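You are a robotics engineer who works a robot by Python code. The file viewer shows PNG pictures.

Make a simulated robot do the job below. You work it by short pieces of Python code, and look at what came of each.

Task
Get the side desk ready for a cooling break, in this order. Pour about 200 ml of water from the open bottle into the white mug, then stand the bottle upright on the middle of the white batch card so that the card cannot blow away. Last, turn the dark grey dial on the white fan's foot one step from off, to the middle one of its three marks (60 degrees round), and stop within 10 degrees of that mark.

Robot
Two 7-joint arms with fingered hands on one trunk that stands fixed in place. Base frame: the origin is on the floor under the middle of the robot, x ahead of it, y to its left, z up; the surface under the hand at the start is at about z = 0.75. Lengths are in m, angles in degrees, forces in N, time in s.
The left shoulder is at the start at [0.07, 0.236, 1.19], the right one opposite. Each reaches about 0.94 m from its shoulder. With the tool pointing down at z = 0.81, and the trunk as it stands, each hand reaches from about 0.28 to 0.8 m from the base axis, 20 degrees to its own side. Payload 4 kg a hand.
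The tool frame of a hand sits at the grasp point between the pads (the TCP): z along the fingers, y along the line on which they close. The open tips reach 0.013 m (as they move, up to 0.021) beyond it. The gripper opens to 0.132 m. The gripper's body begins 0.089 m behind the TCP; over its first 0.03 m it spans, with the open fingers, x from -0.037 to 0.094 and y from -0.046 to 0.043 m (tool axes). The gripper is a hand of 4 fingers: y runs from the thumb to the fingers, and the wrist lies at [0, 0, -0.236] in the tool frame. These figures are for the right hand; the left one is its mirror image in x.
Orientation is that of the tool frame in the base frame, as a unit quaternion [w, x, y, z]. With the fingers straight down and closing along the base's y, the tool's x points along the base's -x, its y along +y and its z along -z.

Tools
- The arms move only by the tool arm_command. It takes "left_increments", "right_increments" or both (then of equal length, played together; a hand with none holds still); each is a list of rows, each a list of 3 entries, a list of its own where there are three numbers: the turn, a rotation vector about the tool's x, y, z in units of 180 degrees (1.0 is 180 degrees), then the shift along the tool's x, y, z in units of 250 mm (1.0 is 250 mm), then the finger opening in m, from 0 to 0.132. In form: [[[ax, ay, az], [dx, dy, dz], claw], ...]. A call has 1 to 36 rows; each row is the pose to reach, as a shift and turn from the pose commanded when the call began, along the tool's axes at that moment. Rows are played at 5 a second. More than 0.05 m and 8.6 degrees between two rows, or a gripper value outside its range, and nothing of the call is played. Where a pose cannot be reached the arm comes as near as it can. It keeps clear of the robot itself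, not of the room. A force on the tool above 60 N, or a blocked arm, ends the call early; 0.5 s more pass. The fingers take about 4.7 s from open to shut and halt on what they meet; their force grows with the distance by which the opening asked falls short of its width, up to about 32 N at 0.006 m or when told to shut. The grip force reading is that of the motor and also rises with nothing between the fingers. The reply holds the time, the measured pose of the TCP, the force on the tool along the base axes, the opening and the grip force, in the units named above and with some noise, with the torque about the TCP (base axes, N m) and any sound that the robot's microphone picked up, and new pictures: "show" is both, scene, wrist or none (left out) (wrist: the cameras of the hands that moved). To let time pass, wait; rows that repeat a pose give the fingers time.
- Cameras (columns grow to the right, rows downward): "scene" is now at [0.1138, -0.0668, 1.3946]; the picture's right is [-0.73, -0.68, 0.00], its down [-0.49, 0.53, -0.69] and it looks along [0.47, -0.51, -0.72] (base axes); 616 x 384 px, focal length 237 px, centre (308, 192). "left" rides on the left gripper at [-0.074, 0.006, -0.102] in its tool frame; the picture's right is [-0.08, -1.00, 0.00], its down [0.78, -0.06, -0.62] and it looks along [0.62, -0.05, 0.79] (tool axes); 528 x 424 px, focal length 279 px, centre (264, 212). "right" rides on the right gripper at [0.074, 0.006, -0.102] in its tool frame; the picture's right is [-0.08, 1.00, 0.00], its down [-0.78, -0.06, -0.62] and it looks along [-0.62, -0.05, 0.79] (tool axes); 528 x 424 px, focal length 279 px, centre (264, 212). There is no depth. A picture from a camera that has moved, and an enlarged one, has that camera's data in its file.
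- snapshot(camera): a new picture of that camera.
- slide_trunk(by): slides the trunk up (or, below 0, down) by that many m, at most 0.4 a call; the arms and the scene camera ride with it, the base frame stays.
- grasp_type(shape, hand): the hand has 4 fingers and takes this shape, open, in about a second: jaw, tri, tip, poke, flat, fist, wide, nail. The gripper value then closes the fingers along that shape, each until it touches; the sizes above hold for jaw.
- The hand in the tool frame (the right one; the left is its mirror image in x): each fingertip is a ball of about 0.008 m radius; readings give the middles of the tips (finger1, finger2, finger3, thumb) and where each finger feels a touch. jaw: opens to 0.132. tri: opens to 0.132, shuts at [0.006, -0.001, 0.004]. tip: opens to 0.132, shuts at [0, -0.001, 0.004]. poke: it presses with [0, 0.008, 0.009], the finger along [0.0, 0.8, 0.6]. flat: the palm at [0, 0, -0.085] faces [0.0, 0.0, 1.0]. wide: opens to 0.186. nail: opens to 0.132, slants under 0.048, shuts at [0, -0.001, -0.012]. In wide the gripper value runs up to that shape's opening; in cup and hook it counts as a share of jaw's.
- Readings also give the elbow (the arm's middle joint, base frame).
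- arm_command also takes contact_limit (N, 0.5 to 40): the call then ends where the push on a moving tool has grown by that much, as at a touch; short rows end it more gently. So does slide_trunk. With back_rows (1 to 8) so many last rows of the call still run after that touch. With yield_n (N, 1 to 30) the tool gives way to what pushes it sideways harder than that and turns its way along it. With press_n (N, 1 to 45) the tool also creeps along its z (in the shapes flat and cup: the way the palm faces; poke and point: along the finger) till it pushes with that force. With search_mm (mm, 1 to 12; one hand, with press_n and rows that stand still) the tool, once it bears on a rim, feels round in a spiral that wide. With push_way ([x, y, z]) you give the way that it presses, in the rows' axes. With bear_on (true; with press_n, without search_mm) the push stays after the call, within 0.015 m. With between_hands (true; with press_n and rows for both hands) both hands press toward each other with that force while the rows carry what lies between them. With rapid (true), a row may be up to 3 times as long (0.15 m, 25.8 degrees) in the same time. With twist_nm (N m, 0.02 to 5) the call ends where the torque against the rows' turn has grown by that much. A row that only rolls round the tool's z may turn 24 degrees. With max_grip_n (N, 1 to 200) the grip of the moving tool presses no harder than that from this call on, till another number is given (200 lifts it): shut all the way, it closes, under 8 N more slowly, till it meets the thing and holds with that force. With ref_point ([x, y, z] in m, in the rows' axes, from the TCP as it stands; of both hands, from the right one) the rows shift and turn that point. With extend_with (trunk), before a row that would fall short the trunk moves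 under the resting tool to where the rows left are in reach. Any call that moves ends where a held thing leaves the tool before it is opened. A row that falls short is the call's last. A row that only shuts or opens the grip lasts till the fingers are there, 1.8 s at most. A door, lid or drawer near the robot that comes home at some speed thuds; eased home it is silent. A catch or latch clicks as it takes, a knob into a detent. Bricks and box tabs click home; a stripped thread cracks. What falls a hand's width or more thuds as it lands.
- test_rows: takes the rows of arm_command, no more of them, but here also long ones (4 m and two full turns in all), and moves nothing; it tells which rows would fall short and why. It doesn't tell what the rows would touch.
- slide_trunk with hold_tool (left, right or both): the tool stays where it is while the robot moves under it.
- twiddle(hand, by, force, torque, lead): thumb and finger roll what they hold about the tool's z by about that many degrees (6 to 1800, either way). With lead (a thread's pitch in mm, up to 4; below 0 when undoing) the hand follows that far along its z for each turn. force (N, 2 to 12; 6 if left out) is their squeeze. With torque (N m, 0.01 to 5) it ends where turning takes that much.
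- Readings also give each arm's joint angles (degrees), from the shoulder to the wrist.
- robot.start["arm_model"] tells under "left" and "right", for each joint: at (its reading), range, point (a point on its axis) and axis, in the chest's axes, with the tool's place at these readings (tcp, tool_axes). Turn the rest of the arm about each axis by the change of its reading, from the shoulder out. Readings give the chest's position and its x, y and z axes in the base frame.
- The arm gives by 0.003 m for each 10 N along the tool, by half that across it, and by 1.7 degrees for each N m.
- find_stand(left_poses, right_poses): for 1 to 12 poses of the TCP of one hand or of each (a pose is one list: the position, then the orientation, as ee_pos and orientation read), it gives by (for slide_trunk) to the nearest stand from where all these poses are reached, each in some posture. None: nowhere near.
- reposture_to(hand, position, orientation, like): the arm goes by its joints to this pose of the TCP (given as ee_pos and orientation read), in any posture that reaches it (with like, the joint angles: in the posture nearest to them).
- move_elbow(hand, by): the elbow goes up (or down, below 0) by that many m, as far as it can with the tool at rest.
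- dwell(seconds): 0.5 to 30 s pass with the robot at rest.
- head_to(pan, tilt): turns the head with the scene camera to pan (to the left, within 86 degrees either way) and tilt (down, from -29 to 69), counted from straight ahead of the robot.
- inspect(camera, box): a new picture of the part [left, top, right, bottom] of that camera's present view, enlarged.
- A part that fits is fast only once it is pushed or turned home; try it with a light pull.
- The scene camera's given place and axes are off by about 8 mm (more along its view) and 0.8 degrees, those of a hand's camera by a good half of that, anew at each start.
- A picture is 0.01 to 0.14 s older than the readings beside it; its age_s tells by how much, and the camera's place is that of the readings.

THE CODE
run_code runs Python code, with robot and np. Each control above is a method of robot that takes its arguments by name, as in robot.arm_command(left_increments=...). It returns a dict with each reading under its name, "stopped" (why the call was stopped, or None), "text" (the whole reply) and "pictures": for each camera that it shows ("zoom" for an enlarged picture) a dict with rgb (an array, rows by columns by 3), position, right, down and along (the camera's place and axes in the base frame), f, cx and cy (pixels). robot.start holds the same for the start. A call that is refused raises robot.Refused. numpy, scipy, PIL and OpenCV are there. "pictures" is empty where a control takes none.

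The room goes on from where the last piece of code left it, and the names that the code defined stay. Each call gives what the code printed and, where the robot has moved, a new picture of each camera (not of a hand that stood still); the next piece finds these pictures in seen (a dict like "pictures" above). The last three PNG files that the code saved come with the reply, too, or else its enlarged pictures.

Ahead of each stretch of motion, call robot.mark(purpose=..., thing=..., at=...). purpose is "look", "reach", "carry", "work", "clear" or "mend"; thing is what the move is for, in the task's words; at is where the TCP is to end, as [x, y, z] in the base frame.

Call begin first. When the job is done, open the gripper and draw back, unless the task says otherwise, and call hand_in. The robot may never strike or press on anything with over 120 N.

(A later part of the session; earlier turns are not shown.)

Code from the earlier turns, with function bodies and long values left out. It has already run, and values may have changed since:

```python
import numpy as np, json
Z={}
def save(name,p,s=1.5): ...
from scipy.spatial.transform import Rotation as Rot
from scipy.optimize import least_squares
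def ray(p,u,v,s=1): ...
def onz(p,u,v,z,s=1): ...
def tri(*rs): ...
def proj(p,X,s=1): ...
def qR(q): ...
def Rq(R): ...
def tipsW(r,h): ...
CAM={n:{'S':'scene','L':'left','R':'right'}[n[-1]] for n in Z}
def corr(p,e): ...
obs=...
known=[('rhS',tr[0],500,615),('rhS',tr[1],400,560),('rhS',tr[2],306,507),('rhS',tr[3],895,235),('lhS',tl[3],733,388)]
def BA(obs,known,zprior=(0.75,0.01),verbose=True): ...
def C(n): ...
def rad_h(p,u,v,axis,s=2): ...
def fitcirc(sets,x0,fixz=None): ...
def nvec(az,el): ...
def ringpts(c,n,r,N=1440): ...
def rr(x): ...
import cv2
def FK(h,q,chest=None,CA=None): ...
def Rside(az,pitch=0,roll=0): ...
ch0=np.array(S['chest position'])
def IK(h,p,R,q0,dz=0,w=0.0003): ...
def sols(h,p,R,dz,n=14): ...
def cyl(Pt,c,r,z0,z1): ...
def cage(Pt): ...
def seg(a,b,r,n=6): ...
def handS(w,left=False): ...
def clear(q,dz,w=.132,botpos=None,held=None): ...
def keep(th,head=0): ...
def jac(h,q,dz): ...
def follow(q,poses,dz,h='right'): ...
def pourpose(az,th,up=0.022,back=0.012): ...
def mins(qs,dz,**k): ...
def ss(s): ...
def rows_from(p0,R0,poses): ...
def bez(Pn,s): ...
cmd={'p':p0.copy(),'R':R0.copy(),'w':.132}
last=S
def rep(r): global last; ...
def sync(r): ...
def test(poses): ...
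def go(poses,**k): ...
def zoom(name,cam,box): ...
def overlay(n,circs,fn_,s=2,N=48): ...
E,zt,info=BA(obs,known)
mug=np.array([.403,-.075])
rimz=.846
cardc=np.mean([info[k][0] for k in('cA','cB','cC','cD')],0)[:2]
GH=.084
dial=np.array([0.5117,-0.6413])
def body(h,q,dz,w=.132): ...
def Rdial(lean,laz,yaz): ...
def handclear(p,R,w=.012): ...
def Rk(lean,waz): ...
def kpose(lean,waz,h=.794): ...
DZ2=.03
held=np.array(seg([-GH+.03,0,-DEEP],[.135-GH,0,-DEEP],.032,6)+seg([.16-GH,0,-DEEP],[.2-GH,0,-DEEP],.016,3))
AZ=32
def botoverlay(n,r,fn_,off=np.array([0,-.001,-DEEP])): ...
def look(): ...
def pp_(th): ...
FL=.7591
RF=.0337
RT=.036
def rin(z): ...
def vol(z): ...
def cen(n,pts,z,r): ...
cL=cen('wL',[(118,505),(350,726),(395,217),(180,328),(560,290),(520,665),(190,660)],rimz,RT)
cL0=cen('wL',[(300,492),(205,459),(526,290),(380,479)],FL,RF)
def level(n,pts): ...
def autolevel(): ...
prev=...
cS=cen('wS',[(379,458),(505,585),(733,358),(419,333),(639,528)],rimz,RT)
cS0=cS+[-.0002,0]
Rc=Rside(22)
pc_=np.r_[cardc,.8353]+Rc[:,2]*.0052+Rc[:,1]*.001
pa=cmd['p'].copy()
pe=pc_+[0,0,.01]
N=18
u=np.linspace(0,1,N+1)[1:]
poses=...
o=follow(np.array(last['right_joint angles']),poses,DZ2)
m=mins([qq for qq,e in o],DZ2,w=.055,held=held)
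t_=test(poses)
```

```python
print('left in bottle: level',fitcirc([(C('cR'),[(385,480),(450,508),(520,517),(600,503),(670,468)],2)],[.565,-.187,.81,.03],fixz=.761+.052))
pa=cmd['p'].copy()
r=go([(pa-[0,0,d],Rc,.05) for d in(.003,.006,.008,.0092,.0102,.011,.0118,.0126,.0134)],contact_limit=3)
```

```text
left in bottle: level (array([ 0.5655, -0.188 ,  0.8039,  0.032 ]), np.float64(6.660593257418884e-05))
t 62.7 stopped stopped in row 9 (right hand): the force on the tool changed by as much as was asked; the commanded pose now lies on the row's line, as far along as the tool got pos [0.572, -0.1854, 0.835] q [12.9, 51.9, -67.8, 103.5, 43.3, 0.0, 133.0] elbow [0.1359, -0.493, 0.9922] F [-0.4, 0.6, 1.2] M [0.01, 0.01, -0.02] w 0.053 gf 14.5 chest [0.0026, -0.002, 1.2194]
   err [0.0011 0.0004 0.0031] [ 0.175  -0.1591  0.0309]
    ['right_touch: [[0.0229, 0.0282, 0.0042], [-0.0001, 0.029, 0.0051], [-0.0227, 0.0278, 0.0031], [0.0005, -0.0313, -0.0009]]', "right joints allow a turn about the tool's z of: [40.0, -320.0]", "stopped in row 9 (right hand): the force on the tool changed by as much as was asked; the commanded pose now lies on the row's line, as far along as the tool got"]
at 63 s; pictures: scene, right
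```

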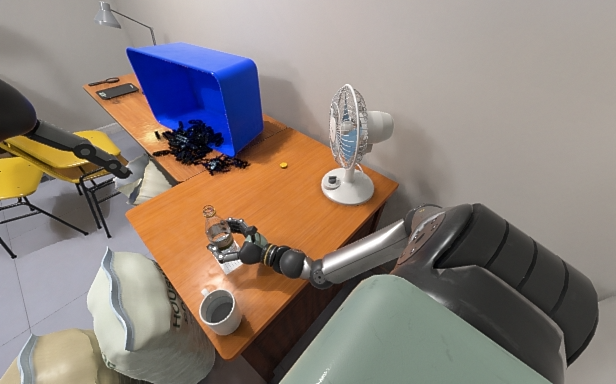

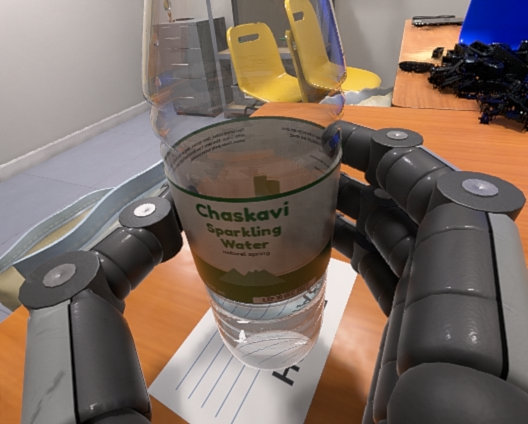

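```python
cmd['R']=Rc;cmd['p']=np.r_[pc_[:2],.8348]
pa=cmd['p'].copy();pb=pa-Rc[:,2]*.075+Rc[:,1]*.02+[0,0,.035]
robot.mark(purpose='clear',thing='bottle on the white batch card',at=pb.tolist())
poses=[(pa,Rc,.082)]+[(bez([pa,pa-Rc[:,2]*.05+[0,0,.005],pb],s),Rc,w) for s,w in zip((.06,.2,.38,.57,.75,.9,1),np.linspace(.088,.124,7))]
print(test(poses))
r=go(poses)
robot.mark(purpose='reach',thing='dark grey dial on the fan foot',at=kpose(53,118)[0].tolist())
r=robot.grasp_type(shape='tip',hand='right');rep(r);print(r['right_fingertips']);cmd['w']=.132
```

```text
every row is in reach
t 65.8 stopped None pos [0.5084, -0.2337, 0.8703] q [4.8, 64.8, -67.2, 115.7, 49.5, 1.7, 133.1] elbow [0.0965, -0.5371, 1.051] F [0.1, -0.1, 0.1] M [-0.02, 0.0, 0.03] w 0.1181 gf 0.0 chest [0.0023, -0.0024, 1.2194]
   err [-0.0004 -0.0013  0.0005] [ 0.175  -0.1591  0.0309]
    ["right joints allow a turn about the tool's z of: [40.0, -310.0]"]
t 66.7 stopped None pos [0.5087, -0.2335, 0.8701] q [4.8, 64.7, -67.2, 115.6, 49.5, 1.7, 133.1] elbow [0.0965, -0.5371, 1.051] F [1.2, -0.7, -0.7] M [0.02, -0.01, 0.0] w 0.1313 gf 0.1 chest [0.0024, -0.0024, 1.2194]
   err [-0.0001 -0.0011  0.0003] [ 0.1906 -0.2388  0.0464]
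[[0.0234, 0.0997, -0.0099], [0.0002, 0.0737, 0.005], [-0.0232, 0.1011, -0.0115], [-0.0002, -0.076, 0.0037]]
at 67 s; pictures: scene, right
```

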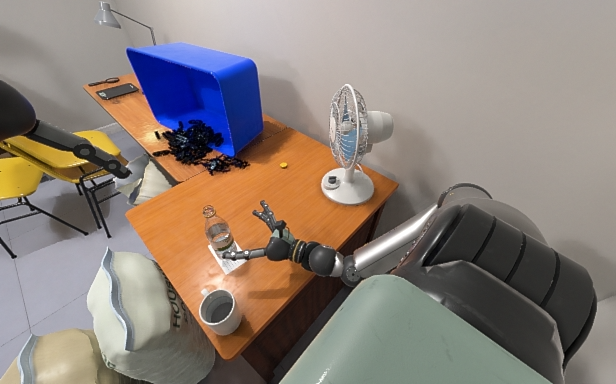

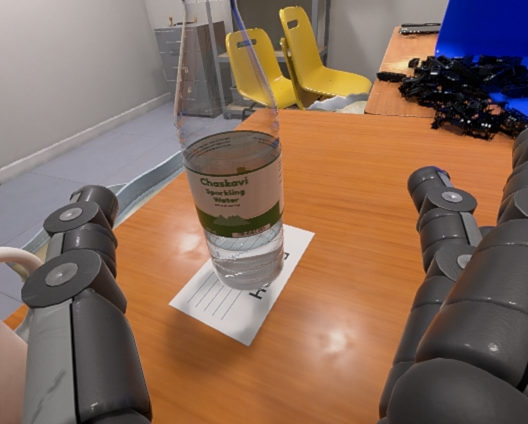

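```python
def handS(w,left=False):
    s=[];y=w/2+0.008
    for x in(-.023,0,.023):
        if x==0 or left: s+=seg([x,y,.005],[x,y*.6+.028,-.04],.010,4)+seg([x,y*.6+.028,-.04],[x,.03,-.09],.013,4)
        else: s+=seg([x,.1,-.01],[x,.03,-.09],.012,7)
    s+=seg([0,-y,.005],[0,-y*.6-.028,-.04],.010,4)+seg([0,-y*.6-.028,-.04],[0,-.03,-.09],.013,4)
    for x in(-.018,.018):
        for yy in(-.024,.024): s+=seg([x,yy,-.105],[x,yy*.8,-.13],.024,2)
    s+=seg([0,0,-.14],[0,0,-.2],.04,3)+seg([.04,0,-.11],[.078,.006,-.107],.022,3)+[np.array([-.04,0,-.14,.02])]
    s=np.array(s)
    if left: s[:,0]*=-1
    return s
LEAN=53;W0=117
pk,Rk0=kpose(LEAN,W0);print(np.abs(Rside(W0-180,90-LEAN,-180)-Rk0).max())
pkpre=pk-Rk0[:,2]*.035+[0,0,.004]
pa=cmd['p'].copy();N=34;u=np.linspace(0,1,N+1)[1:]
def trap(u,a=.15):
    v=1/(1-a);return np.where(u<a,v*u*u/(2*a),np.where(u>1-a,1-v*(1-u)**2/(2*a),v*(u-a/2)))
sv=trap(u)
poses=[(bez([pa,[.50,-.36,.89],[.53,-.50,.86],pkpre],s),Rside(22+(W0-202)*s,(90-LEAN)*s,-180*s),max(.042,.132-.0055*(i+1))) for i,s in enumerate(sv)]
print(max(np.degrees(Rot.from_matrix(a[1].T@b[1]).magnitude()) for a,b in zip(poses[:-1],poses[1:])))
o=follow(np.array(last['right_joint angles']),poses,DZ2)
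for (qq,e),ps in list(zip(o,poses))[1::2]:print(np.round(qq),round(e,3),FK('right',qq,ch0+[0,0,DZ2])[2][3],clear(qq,DZ2,ps[2],botpos=cardc))
print(test(poses))
print(test(poses[1::2]+[kpose(LEAN,w)+(.042,) for w in np.linspace(W0,W0-66,12)]))
```

```text
1.1102230246251565e-16
6.8239739300233495
[  5.  65. -67. 115.  50.   1. 131.] 0.0 [ 0.0957 -0.5373  1.0474] {'fan': 0.225, 'foot': 0.256, 'desk': 0.061, 'mug': 0.07, 'bot': 0.036, 'left': 0.297}
[  4.  66. -67. 117.  52.  -3. 123.] 0.0 [ 0.0934 -0.5409  1.0533] {'fan': 0.226, 'foot': 0.242, 'desk': 0.067, 'mug': 0.085, 'bot': 0.03, 'left': 0.294}
[  3.  67. -67. 119.  56.  -9. 111.] 0.0 [ 0.0909 -0.5454  1.0614] {'fan': 0.211, 'foot': 0.225, 'desk': 0.077, 'mug': 0.111, 'bot': 0.035, 'left': 0.291}
[  3.  69. -67. 121.  59. -16.  98.] 0.0 [ 0.0897 -0.5488  1.0681] {'fan': 0.183, 'foot': 0.217, 'desk': 0.084, 'mug': 0.142, 'bot': 0.056, 'left': 0.292}
[  3.  69. -67. 123.  61. -22.  85.] 0.0 [ 0.0897 -0.5512  1.073 ] {'fan': 0.161, 'foot': 0.214, 'desk': 0.079, 'mug': 0.169, 'bot': 0.086, 'left': 0.297}
[  4.  70. -66. 123.  63. -29.  73.] 0.0 [ 0.091  -0.5528  1.0767] {'fan': 0.146, 'foot': 0.214, 'desk': 0.075, 'mug': 0.176, 'bot': 0.12, 'left': 0.306}
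[  4.  70. -65. 123.  65. -35.  61.] 0.0 [ 0.0933 -0.5539  1.0795] {'fan': 0.135, 'foot': 0.212, 'desk': 0.073, 'mug': 0.18, 'bot': 0.12, 'left': 0.321}
[  6.  71. -65. 123.  66. -42.  50.] 0.0 [ 0.0965 -0.5547  1.082 ] {'fan': 0.128, 'foot': 0.179, 'desk': 0.074, 'mug': 0.189, 'bot': 0.122, 'left': 0.339}
[  7.  71. -64. 122.  66. -49.  39.] 0.0 [ 0.1005 -0.5556  1.0849] {'fan': 0.123, 'foot': 0.148, 'desk': 0.072, 'mug': 0.203, 'bot': 0.129, 'left': 0.36}
[  9.  72. -63. 120.  64. -56.  31.] 0.0 [ 0.1048 -0.5571  1.0894] {'fan': 0.117, 'foot': 0.117, 'desk': 0.072, 'mug': 0.221, 'bot': 0.142, 'left': 0.357}
[ 11.  73. -62. 118.  59. -62.  25.] 0.0 [ 0.1087 -0.5596  1.0971] {'fan': 0.103, 'foot': 0.088, 'desk': 0.069, 'mug': 0.242, 'bot': 0.159, 'left': 0.356}
[ 13.  75. -60. 117.  47. -69.  25.] 0.0 [ 0.1101 -0.564   1.1097] {'fan': 0.087, 'foot': 0.061, 'desk': 0.067, 'mug': 0.251, 'bot': 0.18, 'left': 0.357}
[  9.  76. -50. 115.  24. -73.  34.] 0.0 [ 0.1046 -0.5682  1.1208] {'fan': 0.069, 'foot': 0.038, 'desk': 0.064, 'mug': 0.263, 'bot': 0.204, 'left': 0.361}
[ -1.  73. -30. 112.  -2. -75.  38.] 0.0 [ 0.0935 -0.5642  1.1053] {'fan': 0.05, 'foot': 0.024, 'desk': 0.06, 'mug': 0.277, 'bot': 0.213, 'left': 0.368}
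[ -5.  68. -18. 108. -17. -76.  34.] 0.0 [ 0.0864 -0.5535  1.0775] {'fan': 0.032, 'foot': 0.021, 'desk': 0.054, 'mug': 0.292, 'bot': 0.218, 'left': 0.378}
[ -5.  64. -13. 106. -25. -77.  30.] 0.0 [ 0.0856 -0.5455  1.0611] {'fan': 0.022, 'foot': 0.019, 'desk': 0.051, 'mug': 0.303, 'bot': 0.223, 'left': 0.386}
[ -5.  63. -11. 105. -27. -77.  28.] 0.0 [ 0.0859 -0.5429  1.0561] {'fan': 0.018, 'foot': 0.019, 'desk': 0.046, 'mug': 0.307, 'bot': 0.225, 'left': 0.389}
every row is in reach
every row is in reach
at 67 s; pictures: scene
```

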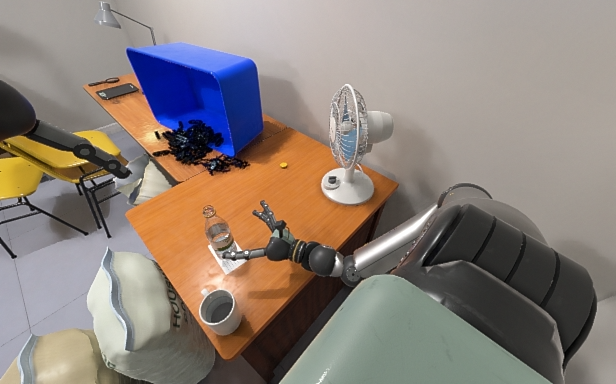

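```python
def mk(W0):
    pk,Rk0=kpose(LEAN,W0);pkpre=pk-Rk0[:,2]*.028+[0,0,.002]
    return [(bez([pa,[.495,-.365,.89],[.535,-.50,.86],pkpre],s),Rside(22+(W0-202)*s,(90-LEAN)*s,-180*s),max(.042,.132-.0055*(i+1))) for i,s in enumerate(sv)]
for W0 in(113,115,117):
    poses=mk(W0);t_=test(poses[1::2]+[kpose(LEAN,w)+(.042,) for w in np.linspace(W0,W0-68,12)]);print(W0,t_)
    if t_.startswith('every'):break
robot.mark(purpose='reach',thing='dark grey dial on the fan foot',at=kpose(LEAN,W0)[0].tolist())
r=go(poses);print(r['right_fingertips'])
def dlook(r):
    for n,cam,box,f_ in(('dS','scene',[310,160,356,198],'a'),('dR','right',[170,70,350,230],'b')):
        zoom(n,cam,box);im=cv2.resize(Z[n]['rgb'],None,fx=2,fy=2,interpolation=cv2.INTER_CUBIC);t=np.linspace(0,2*np.pi,36)
        for u_,v_ in proj(C(n),np.c_[dial[0]+.0158*np.cos(t),dial[1]+.0158*np.sin(t),np.full(36,.7853)],2):cv2.circle(im,(int(u_),int(v_)),1,(255,0,0),-1)
        for u_,v_ in proj(C(n),tipsW(r,'right')[[1,3]],2):cv2.circle(im,(int(u_),int(v_)),3,(0,255,0),-1)
        for u_,v_ in proj(C(n),np.array([info[k][0] for k in('m0','m1','m2')]),2):cv2.circle(im,(int(u_),int(v_)),2,(0,0,255),-1)
        save(f_,im,1)
dlook(r)
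```

```text
113 every row is in reach
t 74.1 stopped None pos [0.5021, -0.6179, 0.8145] q [-5.8, 56.8, -10.3, 103.2, -2.8, -80.9, 4.7] elbow [0.0796, -0.5211, 1.0246] F [0.4, -0.1, 0.3] M [0.0, 0.0, 0.02] w 0.0414 gf 0.1 chest [0.003, -0.0026, 1.2213]
   err [-0.0004 -0.0009 -0.0011] [0.0331 0.3105 0.0445]
    ["right joints allow a turn about the tool's z of: [290.0, -260.0]"]
[[0.0228, 0.101, -0.0109], [0.0, 0.0288, 0.0048], [-0.0237, 0.1011, -0.0102], [0.0007, -0.0307, 0.0038]]
at 74 s; pictures: scene, right, a.png, b.png
```

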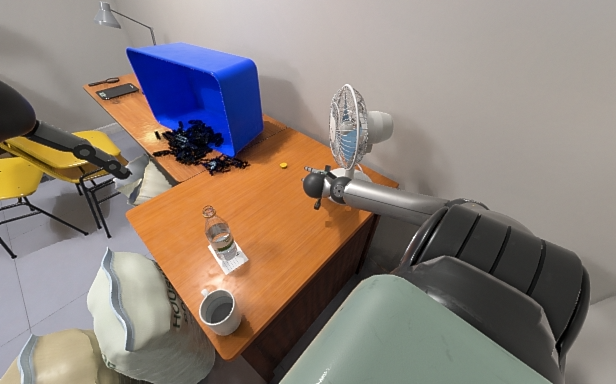

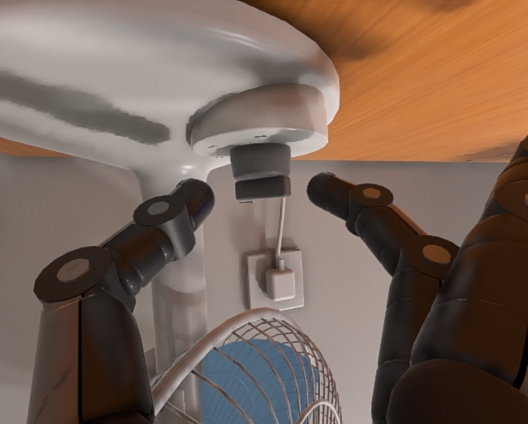

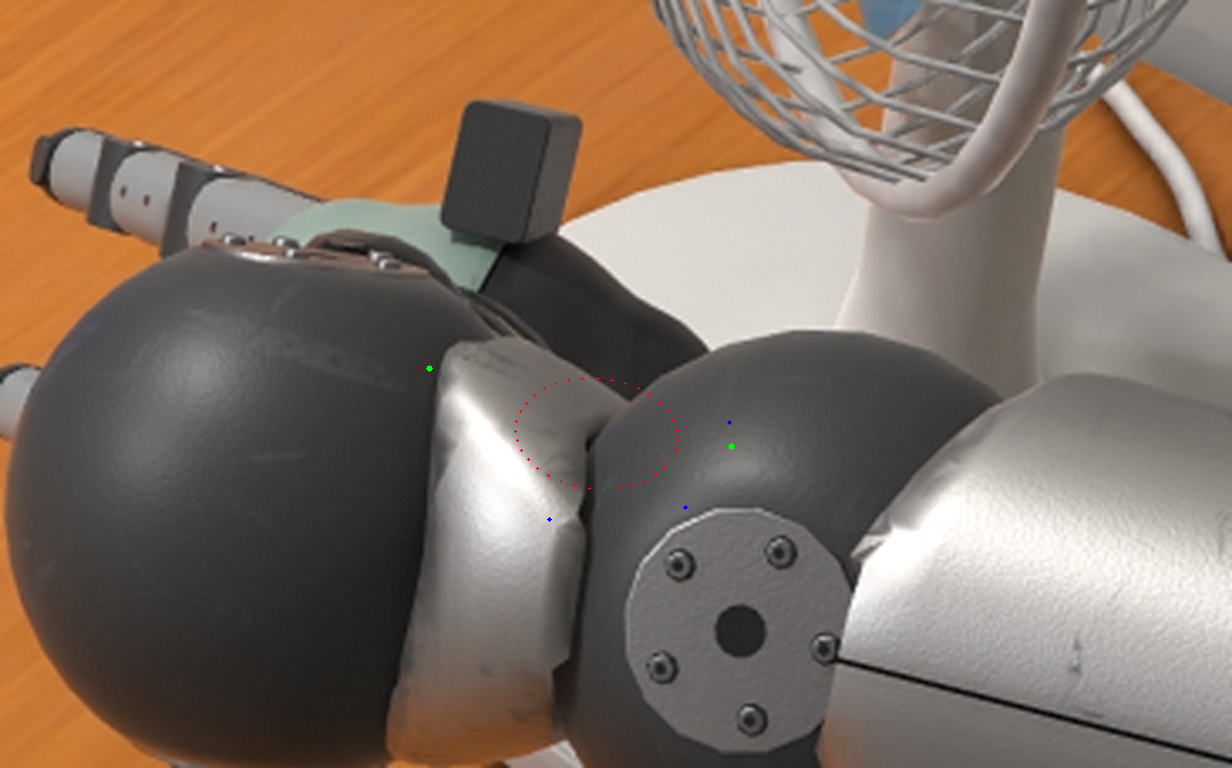

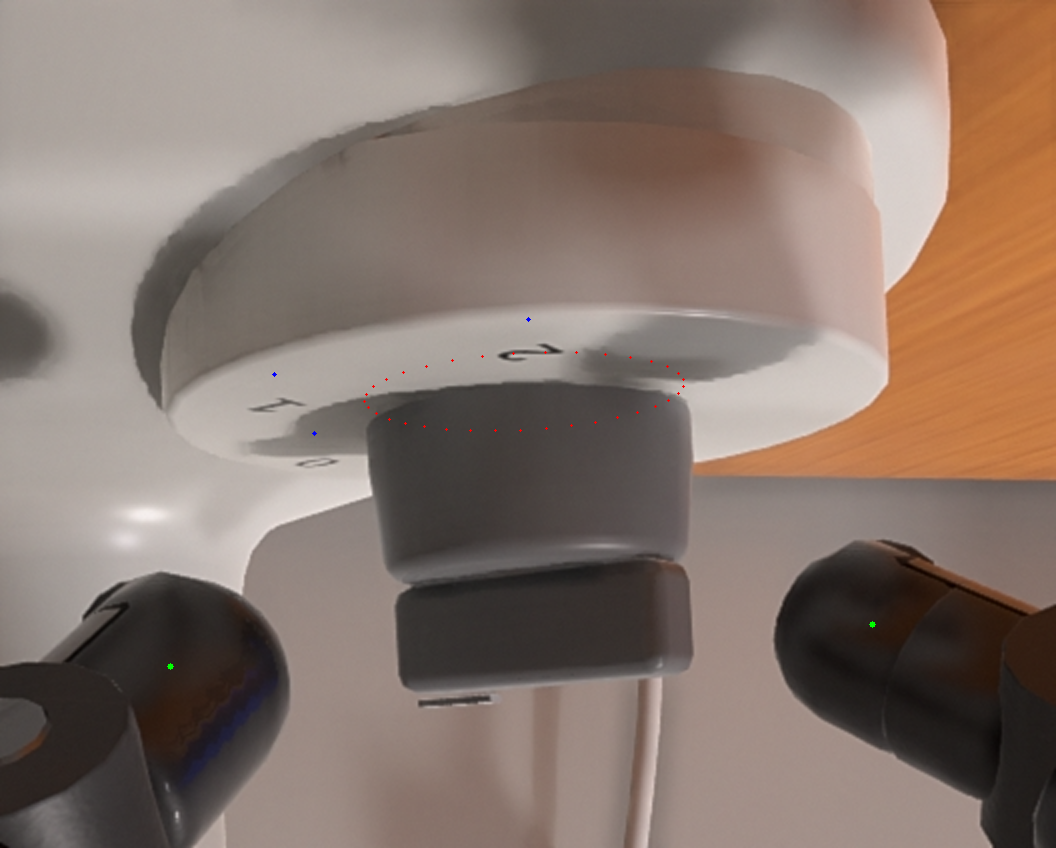

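```python
Z['dR1']=Z['dR'];CAM['dR1']='right';Z['cR1']=Z['cR'];CAM['cR1']='right'
obs['m0'][0].append(('dR1',317,463));obs['m1'][0].append(('dR1',277,406));obs['m2'][0].append(('dR1',530,353))
obs['win'][0].append(('dR1',494,701));obs['wout'][0].append(('dR1',420,705))
obs['cA'][0].append(('cR1',170,768));obs['cC'][0].append(('cR1',826,377))
tw=tipsW(last,'right');known+=[('dR1',tw[1],870,640),('dR1',tw[3],188,678)]
E,zt,info=BA(obs,known)
m0,m1,m2=[info[k][0] for k in('m0','m1','m2')]
print(m0+m2-m1)
zp=(m0[2]+m1[2]+m2[2])/3
print('knob base',fitcirc([(C('dialS'),[(535,380),(570,422),(640,440),(700,425),(732,385)],2),(C('dialR'),[(440,340),(510,320),(590,350),(640,410),(650,460)],2),(C('dialR2'),[(380,383),(470,361),(580,390),(670,455),(710,525)],2)],[.51,-.64,.79,.015],fixz=zp+.0005))
dc=(m0+m2-m1)[:2]
print([(rad_h(C('dR1'),u,v,dc)[0],round(rad_h(C('dR1'),u,v,dc)[1]+zt-zp,4)) for u,v in[(367,430),(690,415),(383,555),(689,540),(405,586),(672,562),(400,685),(692,668)]])
wv=info['wout'][0]-info['win'][0];print('pointer az',np.degrees(np.arctan2(wv[1],wv[0])),[np.degrees(np.arctan2(*(m[:2]-dc)[::-1])) for m in(m0,m1,m2)])
```

```text
cost 19.894775568312674 zt 0.7514604624288379
scene [ 0.2568 -4.7308  7.2537] [ 0.5076  0.391  -0.1301]
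left [ 0.9979 -2.0648 -6.4251] [-0.0672 -0.04   -0.1448]
right [0.3057 1.5061 2.6165] [ 0.2905  0.3802 -0.373 ]
cA [ 0.5062 -0.142   0.7512] [-0.1 -0.   0.1  0.  -1.1  0.3  0.3 -0.2 -0.7  0.  -0.3]
cB [ 0.4973 -0.2175  0.7515] [ 0.   0.  -0.1  0.1  0.1 -0.1  0. ]
l1 [ 0.5121 -0.156   0.7517] [ 0.1 -0.  -0.2  0.2 -0.2  0.3 -0.1 -0.   0.2]
l5 [ 0.5082 -0.1894  0.7515] [ 0.1  0.1 -0.2  0.1  0.1 -0.1  0.1]
Atop [ 0.5728 -0.2149  0.752 ] [ 0.6  1.4 -0.2  0.8  0.5]
corner [ 0.974  -0.8516  0.7517] [ 0.5  0.  -0.3 -1.4  0.3 -0.2 -0.4 -0.7  0.2]
cap [ 0.7476 -0.5995  0.7641] [ 0.2 -0.1 -0.  -0.4  0.3  0.3]
m1 [ 0.4852 -0.6361  0.7872] [-0.4 -0.1  0.5 -0.1 -0.4  0.5 -0.1 -0.1]
m2 [ 0.5022 -0.6157  0.7872] [-0.2  0.   0.5 -0.  -0.3  0.5 -0.1 -0.1]
mouth [ 0.8637 -0.6672  0.9624] [-0.  -0.2  0.1 -0.5  0.1  0.5]
water [ 0.8623 -0.6659  0.8693] [-0.5  0.3  0.5 -0.3  1.3  0.7  0.6 -0. ]
seam [ 0.3903 -0.5749  1.0158] [0.2 0.  0.  0. ]
scr1 [ 1.0408 -0.2528  0.7522] [-0.2 -0.5  0.  -0.4]
scr2 [ 1.1143 -0.2493  0.7524] [-0.2 -0.7  0.1 -0.5]
mug [ 0.403  -0.075   0.8419] [ 0.2 -0.3 -0.3  0. ]
m0 [ 0.4939 -0.6606  0.7874] [-0.5  0.1  0.   0.2 -0.2 -0. ]
cC [ 0.6237 -0.2328  0.7512] [ 0.8 -0.2  0.4  0.3 -0.1  0.1 -0.2]
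cD [ 0.6323 -0.157   0.751 ] [ 0.7 -0.1  0.5  0.1 -0.5]
win [ 0.5072 -0.6446  0.8144] [-0.1  0.3  1.  -0.6 -0.5  1.2 -0.  -0.1]
wout [ 0.5013 -0.651   0.8143] [-0.1  0.4 -0.5 -0.2  0.3  0. ]
k0 [ 0.3837 -0.4026  1.071 ] [-0.4 -0.2]
k1 [ 0.4058 -0.4026  1.0717] [ 0.2 -0.3]
k2 [ 0.43   -0.4027  1.0705] [-0.4  0. ]
k3 [ 0.4066 -0.5515  1.0722] [-0.3 -0.3]
k4 [ 0.4857 -0.082   1.1694] [-0.5 -0.5]
k5 [ 0.5301 -0.6102  0.8116] [ 1.7 -0.6]
k6 [ 0.4748 -0.6323  0.8116] [-1.8 -0.2]
[ 0.5108 -0.6401  0.7874]
knob base (array([ 0.5107, -0.6404,  0.79  ,  0.0159]), np.float64(0.0005475433422518425))
[(-0.0159, np.float64(0.0002)), (0.0159, np.float64(0.0004)), (-0.015, np.float64(0.0124)), (0.0152, np.float64(0.0126)), (-0.013, np.float64(0.0155)), (0.0134, np.float64(0.0146)), (-0.0141, np.float64(0.0252)), (0.0148, np.float64(0.0252))]
pointer az -133.1046965113383 [np.float64(-129.69238836453482), np.float64(171.1494254390396), np.float64(109.57123643314418)]
at 74 s; pictures: none, as the robot has not moved
```

```python
dial=np.array([.5108,-.6403]);HK=.7976
cmd['p']=cmd['p']+[-.0003,-.001,-.0002]
pk,Rk0=kpose(LEAN,W0,HK);pa=cmd['p'].copy()
robot.mark(purpose='reach',thing='dark grey dial on the fan foot',at=pk.tolist())
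r=go([(pa+(pk-pa)*s,Rk0,.042) for s in(.2,.45,.7,.9,1)],contact_limit=4)
if not r['stopped']:
    r=go([(pk,Rk0,.02),(pk,Rk0,.02)],max_grip_n=14);print(r['right_fingertips'])
dlook(r)
```

```text
t 75.6 stopped None pos [0.5106, -0.6365, 0.8007] q [-3.5, 56.8, -12.4, 98.2, -2.5, -77.1, 4.7] elbow [0.087, -0.5204, 1.0256] F [0.1, 0.6, -0.1] M [-0.01, 0.0, -0.05] w 0.0414 gf 0.0 chest [0.0031, -0.0027, 1.2213]
   err [0.0003 0.0001 0.0004] [-0.109   0.2815  0.1154]
    ["right joints allow a turn about the tool's z of: [300.0, -250.0]"]
t 76.9 stopped None pos [0.5105, -0.6368, 0.8003] q [-3.5, 56.8, -12.4, 98.2, -2.5, -77.1, 4.7] elbow [0.087, -0.5204, 1.0256] F [1.2, -1.1, 0.0] M [0.02, -0.04, -0.03] w 0.0276 gf 13.8 chest [0.0033, -0.0028, 1.2213]
   err [ 0.0002 -0.0002 -0.    ] [-0.109   0.2815  0.1154]
    ['right_mean force: [0.26, -0.51, 0.25]', 'right_touch: [-, [0.0013, 0.0146, 0.0034], -, [0.0003, -0.0161, 0.0035]]', "right joints allow a turn about the tool's z of: [300.0, -250.0]"]
[[0.0224, 0.0883, -0.0016], [-0.0005, 0.0202, 0.0038], [-0.0233, 0.0903, -0.0019], [0.0005, -0.0221, 0.0028]]
at 77 s; pictures: scene, right, a.png, b.png
```

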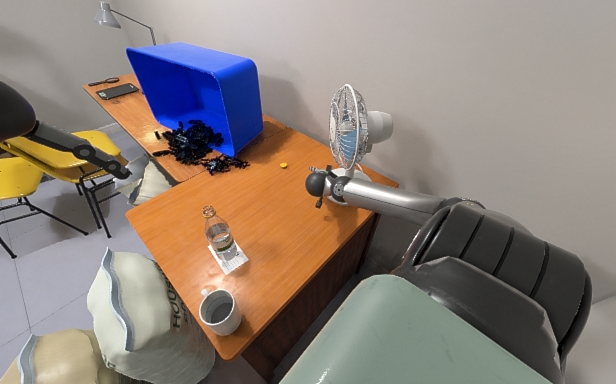

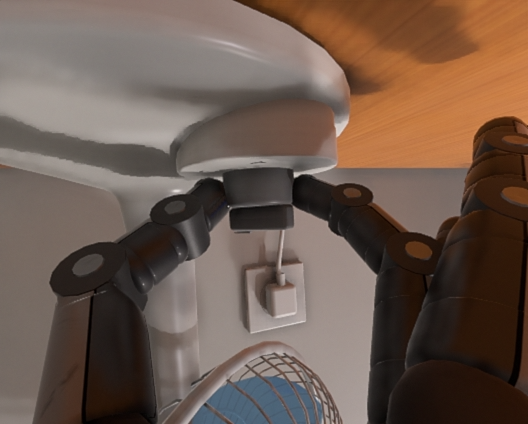

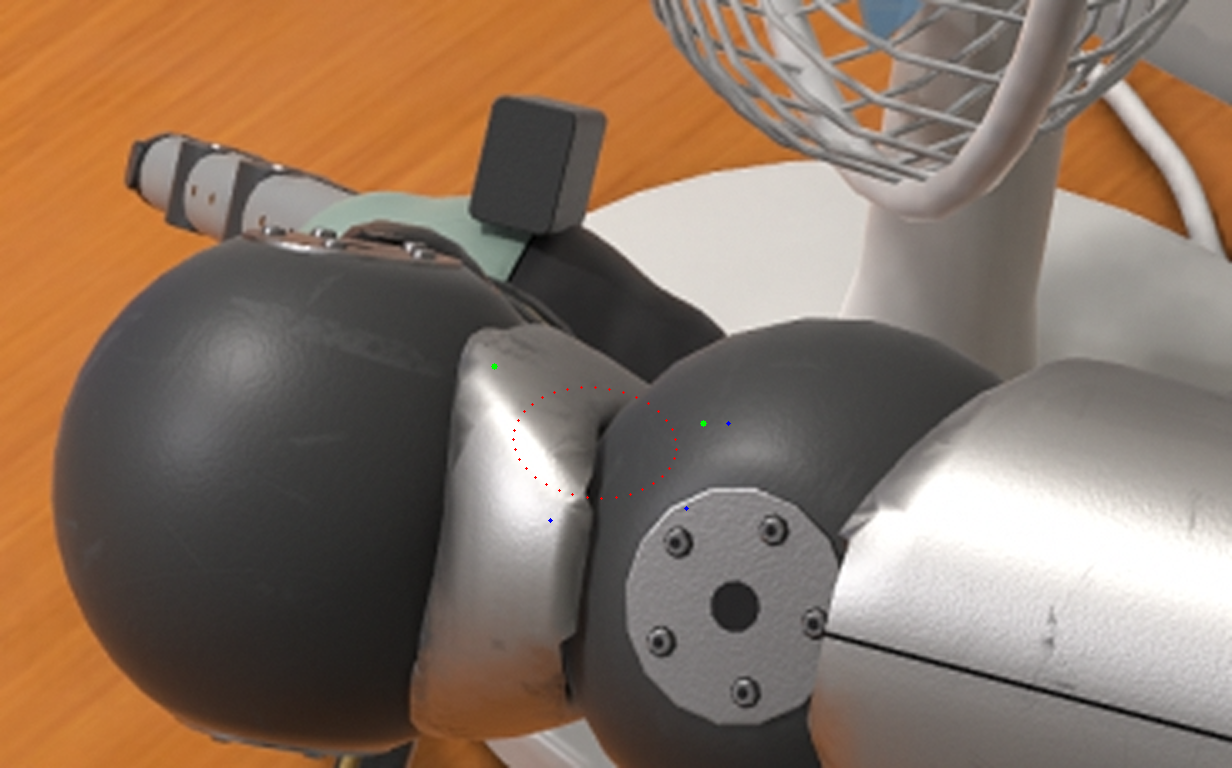

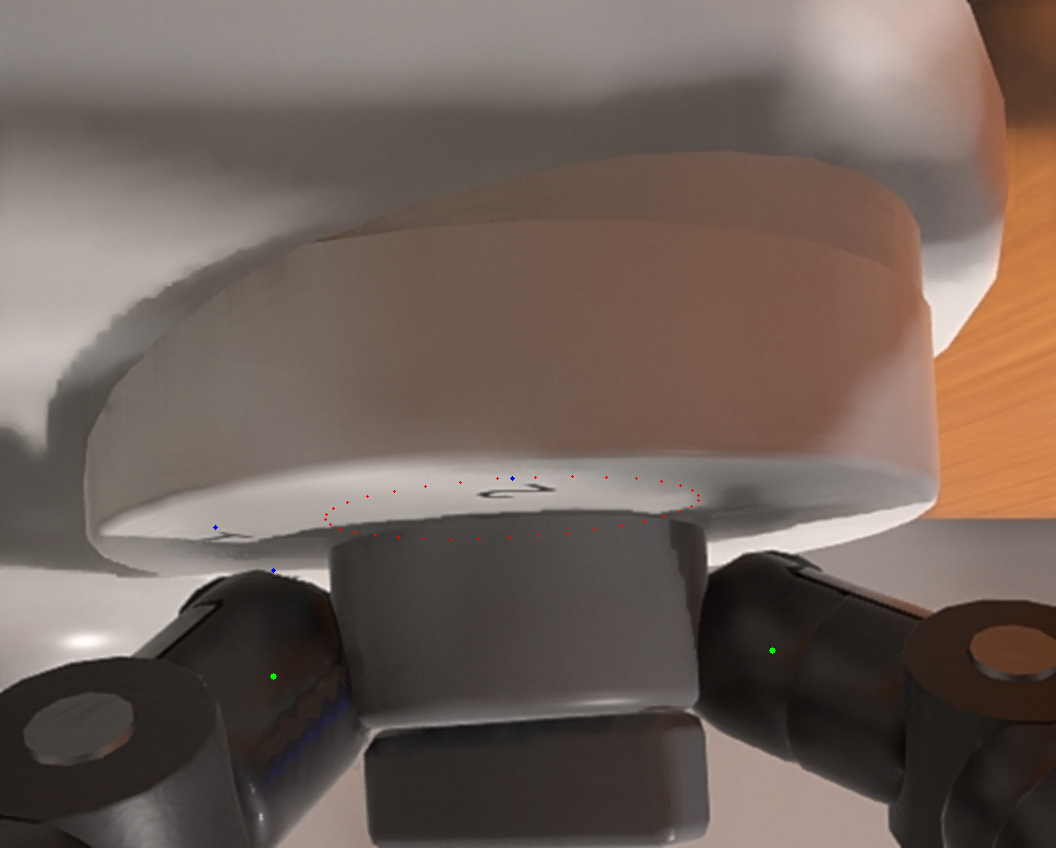

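```python
zoom('k0R','right',[190,130,330,245])
robot.mark(purpose='work',thing='dark grey dial on the fan foot',at=kpose(LEAN,W0-60,HK)[0].tolist())
poses=[kpose(LEAN,W0-60.5*s,HK)+(.02,) for s in trap(np.linspace(0,1,19)[1:],.2)]
t_=test(poses);print(t_)
if t_.startswith('every'):
    r=go(poses,contact_limit=8);print(r['right_fingertips'])
    save('a',Z['k0R'],2);save('b',zoom('k1R','right',[190,130,330,245]),2);save('c',zoom('k1S','scene',[310,160,356,198]),2)
```

```text
every row is in reach
t 80.8 stopped None pos [0.5144, -0.6383, 0.8001] q [40.8, 36.5, -31.5, 48.4, 6.1, -109.1, 22.1] elbow [0.2787, -0.4271, 1.0209] F [-1.9, 0.8, 0.4] M [-0.02, -0.02, 0.01] w 0.0272 gf 14.0 chest [0.0028, -0.0026, 1.2211]
   err [ 0.0006 -0.0002 -0.0002] [-0.1139 -0.0627 -0.4014]
    ['right_touch: [-, [0.0011, 0.0145, 0.004], -, [-0.0003, -0.0155, 0.0046]]', "right joints allow a turn about the tool's z of: [200.0, -250.0]", 'heard: click']
[[0.0225, 0.0799, 0.0033], [0.0004, 0.0192, 0.0044], [-0.0226, 0.0854, 0.0012], [-0.0001, -0.0227, 0.0023]]
at 82 s; pictures: scene, right, a.png, b.png, c.png
```

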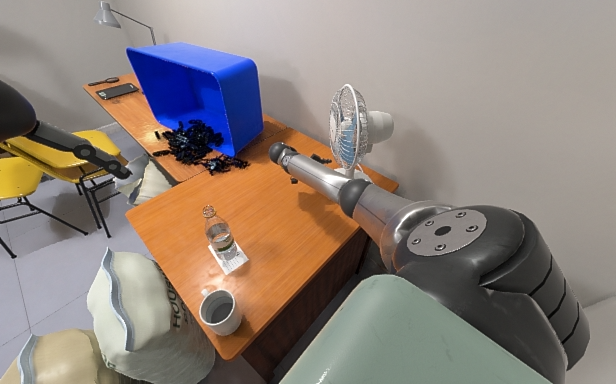

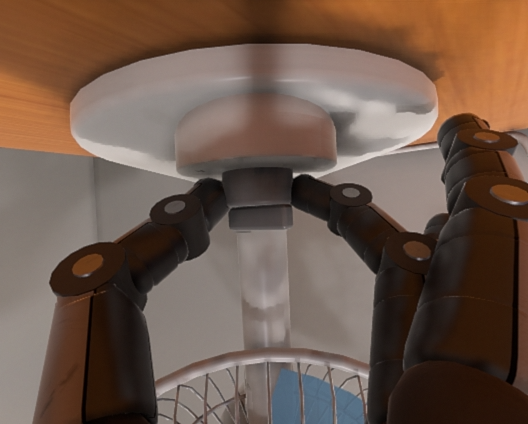

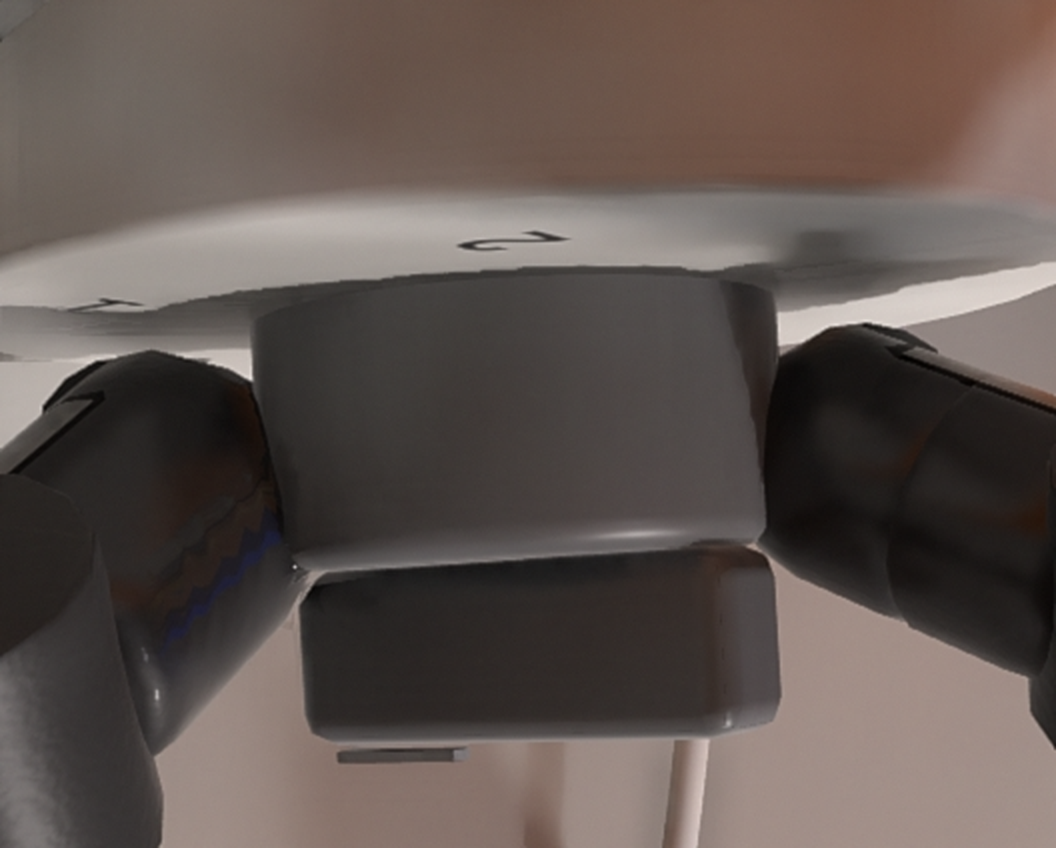

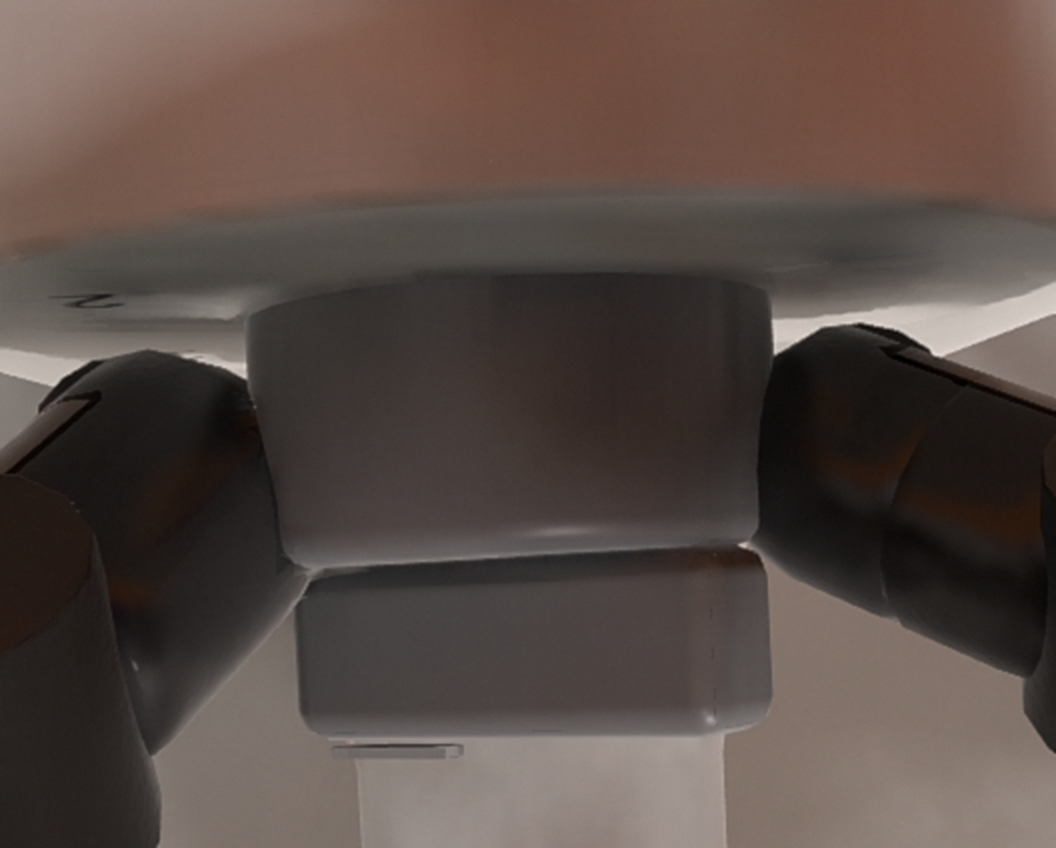

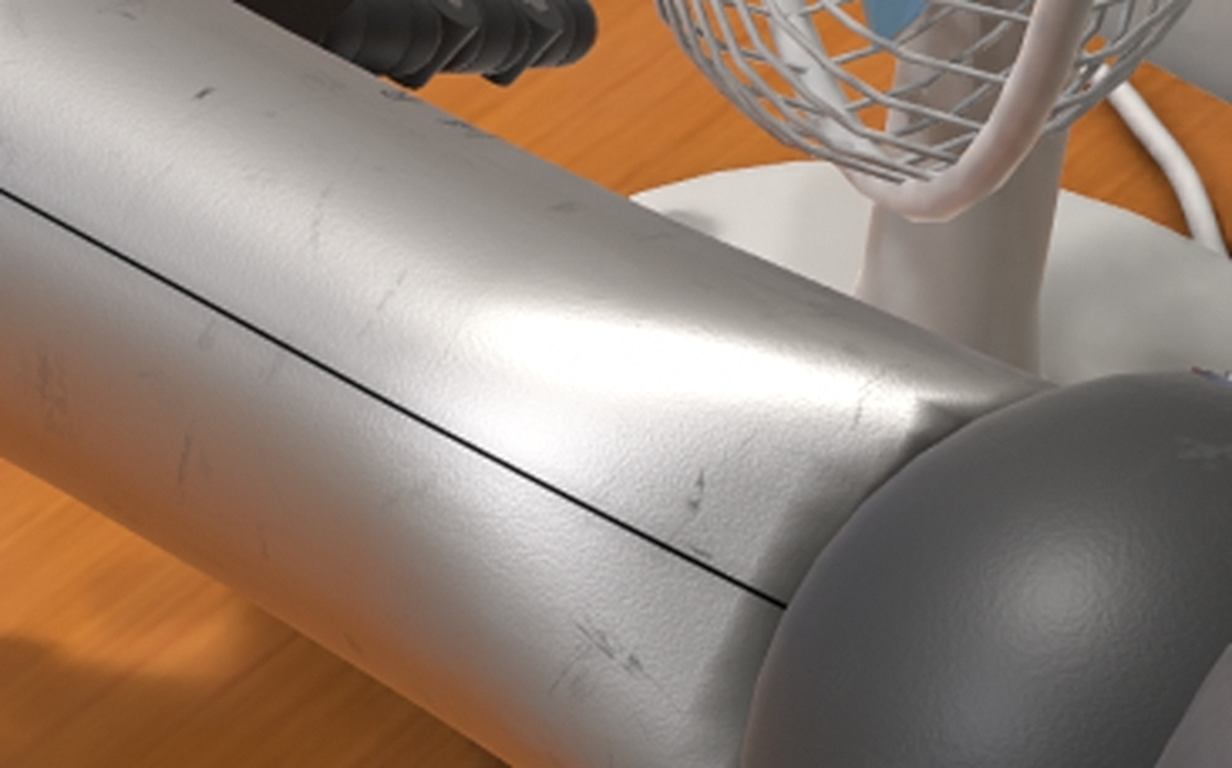

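```python
pa=cmd['p'].copy();Ra=cmd['R'];pe=np.array([.60,-.50,.95]);N=16;sv=ss(np.linspace(0,1,N+1)[1:])
poses=[(pa,Ra,.046)]+[(bez([pa,pa-Ra[:,2]*.07+[-.008,.008,0],pe],s),Rk(LEAN-20*s,W0-60.5+38*s),min(.132,.046+.0055*(i+1))) for i,s in enumerate(sv)]
o=follow(np.array(last['right_joint angles']),poses,DZ2)
cs=[clear(qq,DZ2,ps[2],botpos=cardc) for (qq,e),ps in zip(o,poses)];m={k:min(c[k] for c in cs) for k in cs[0]}
t_=test(poses);print(t_,m,max(e for _,e in o),np.round(o[-1][0]))
if t_.startswith('every') and m['fan']>.02:
    robot.mark(purpose='clear',thing='dark grey dial on the fan foot',at=pe.tolist())
    r=go(poses)
    save('a',zoom('k2S','scene',[312,166,352,198]),2)
    pr=robot.snapshot(camera='right')['pictures']['right'];u_,v_=proj(corr(pr,E['right']),np.r_[dial,.795]);print(u_,v_)
    save('b',zoom('k2R','right',[int(max(0,u_-50)),int(max(0,v_-40)),int(min(528,u_+50)),int(min(424,v_+40))]),2)
    save('c',zoom('endS','scene',[170,195,290,345]),2)
```

```text
right hand would fall short: row 12, 13, 14, 15, 16, 17 (row 12: joint 6 at its end (1 is at the shoulder); short by 0.023 m and 3.0 degrees; another posture of the arm reaches the last pose; with extend_with the robot looks for a place from which the rows are in reach) {'fan': 0.053, 'foot': -0.003, 'desk': 0.025, 'mug': 0.308, 'bot': 0.152, 'left': 0.277} 0.02605712293270193 [  34.   33.  -13.   88.    4. -114.  -10.]
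at 84 s; pictures: scene
```

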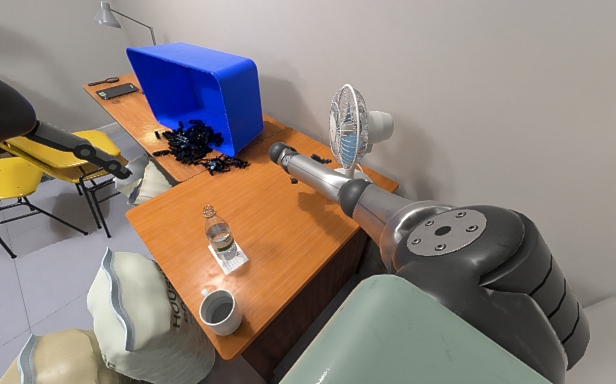

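```python
pe=np.array([.62,-.49,.95])
poses=[(pa,Ra,.046)]+[(bez([pa,pa-Ra[:,2]*.07+[-.008,.008,0],pe],s),Rk(LEAN-10*s,W0-60.5+65*s),min(.132,.046+.0055*(i+1))) for i,s in enumerate(sv)]
o=follow(np.array(last['right_joint angles']),poses,DZ2)
cs=[clear(qq,DZ2,ps[2],botpos=cardc) for (qq,e),ps in zip(o,poses)];m={k:min(c[k] for c in cs) for k in cs[0]}
kn=[round(float((cyl(p+handS(w)[:,:3]@R.T,dial,.0155,.7,.814)-handS(w)[:,3]).min()),3) for p,R,w in poses]
t_=test(poses);print(t_,m,kn,np.round(o[-1][0]))
if t_.startswith('every') and m['fan']>.02 and min(kn)>.002:
    robot.mark(purpose='clear',thing='dark grey dial on the fan foot',at=pe.tolist())
    r=go(poses)
    save('a',zoom('k2S','scene',[312,166,352,198]),2)
    pr=robot.snapshot(camera='right')['pictures']['right'];u_,v_=proj(corr(pr,E['right']),np.r_[dial,.795]);print(u_,v_)
    u_=np.clip(u_,50,478);v_=np.clip(v_,40,384)
    save('b',zoom('k2R','right',[int(u_-50),int(v_-40),int(u_+50),int(v_+40)]),2)
    save('c',zoom('endS','scene',[170,195,290,345]),2)
```

```text
every row is in reach {'fan': 0.053, 'foot': -0.003, 'desk': 0.025, 'mug': 0.303, 'bot': 0.131, 'left': 0.234} [0.005, 0.007, 0.011, 0.015, 0.019, 0.024, 0.032, 0.043, 0.056, 0.072, 0.088, 0.106, 0.123, 0.138, 0.15, 0.157, 0.16] [  27.   35.  -10.  101.   -9. -104.  -19.]
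t 91.5 stopped None pos [0.62, -0.4901, 0.9511] q [26.6, 34.6, -9.9, 101.7, -8.7, -104.7, -18.9] elbow [0.227, -0.4295, 0.9766] F [0.0, 0.2, -0.2] M [0.01, -0.01, 0.03] w 0.0997 gf 0.0 chest [0.0025, -0.0023, 1.2211]
   err [ 0.     -0.0001  0.0011] [-0.086  -0.0482 -0.074 ]
    ["right joints allow a turn about the tool's z of: [240.0, -190.0]"]
63.98669172165748 51.916312687205505
at 94 s; pictures: scene, right, a.png, b.png, c.png
```

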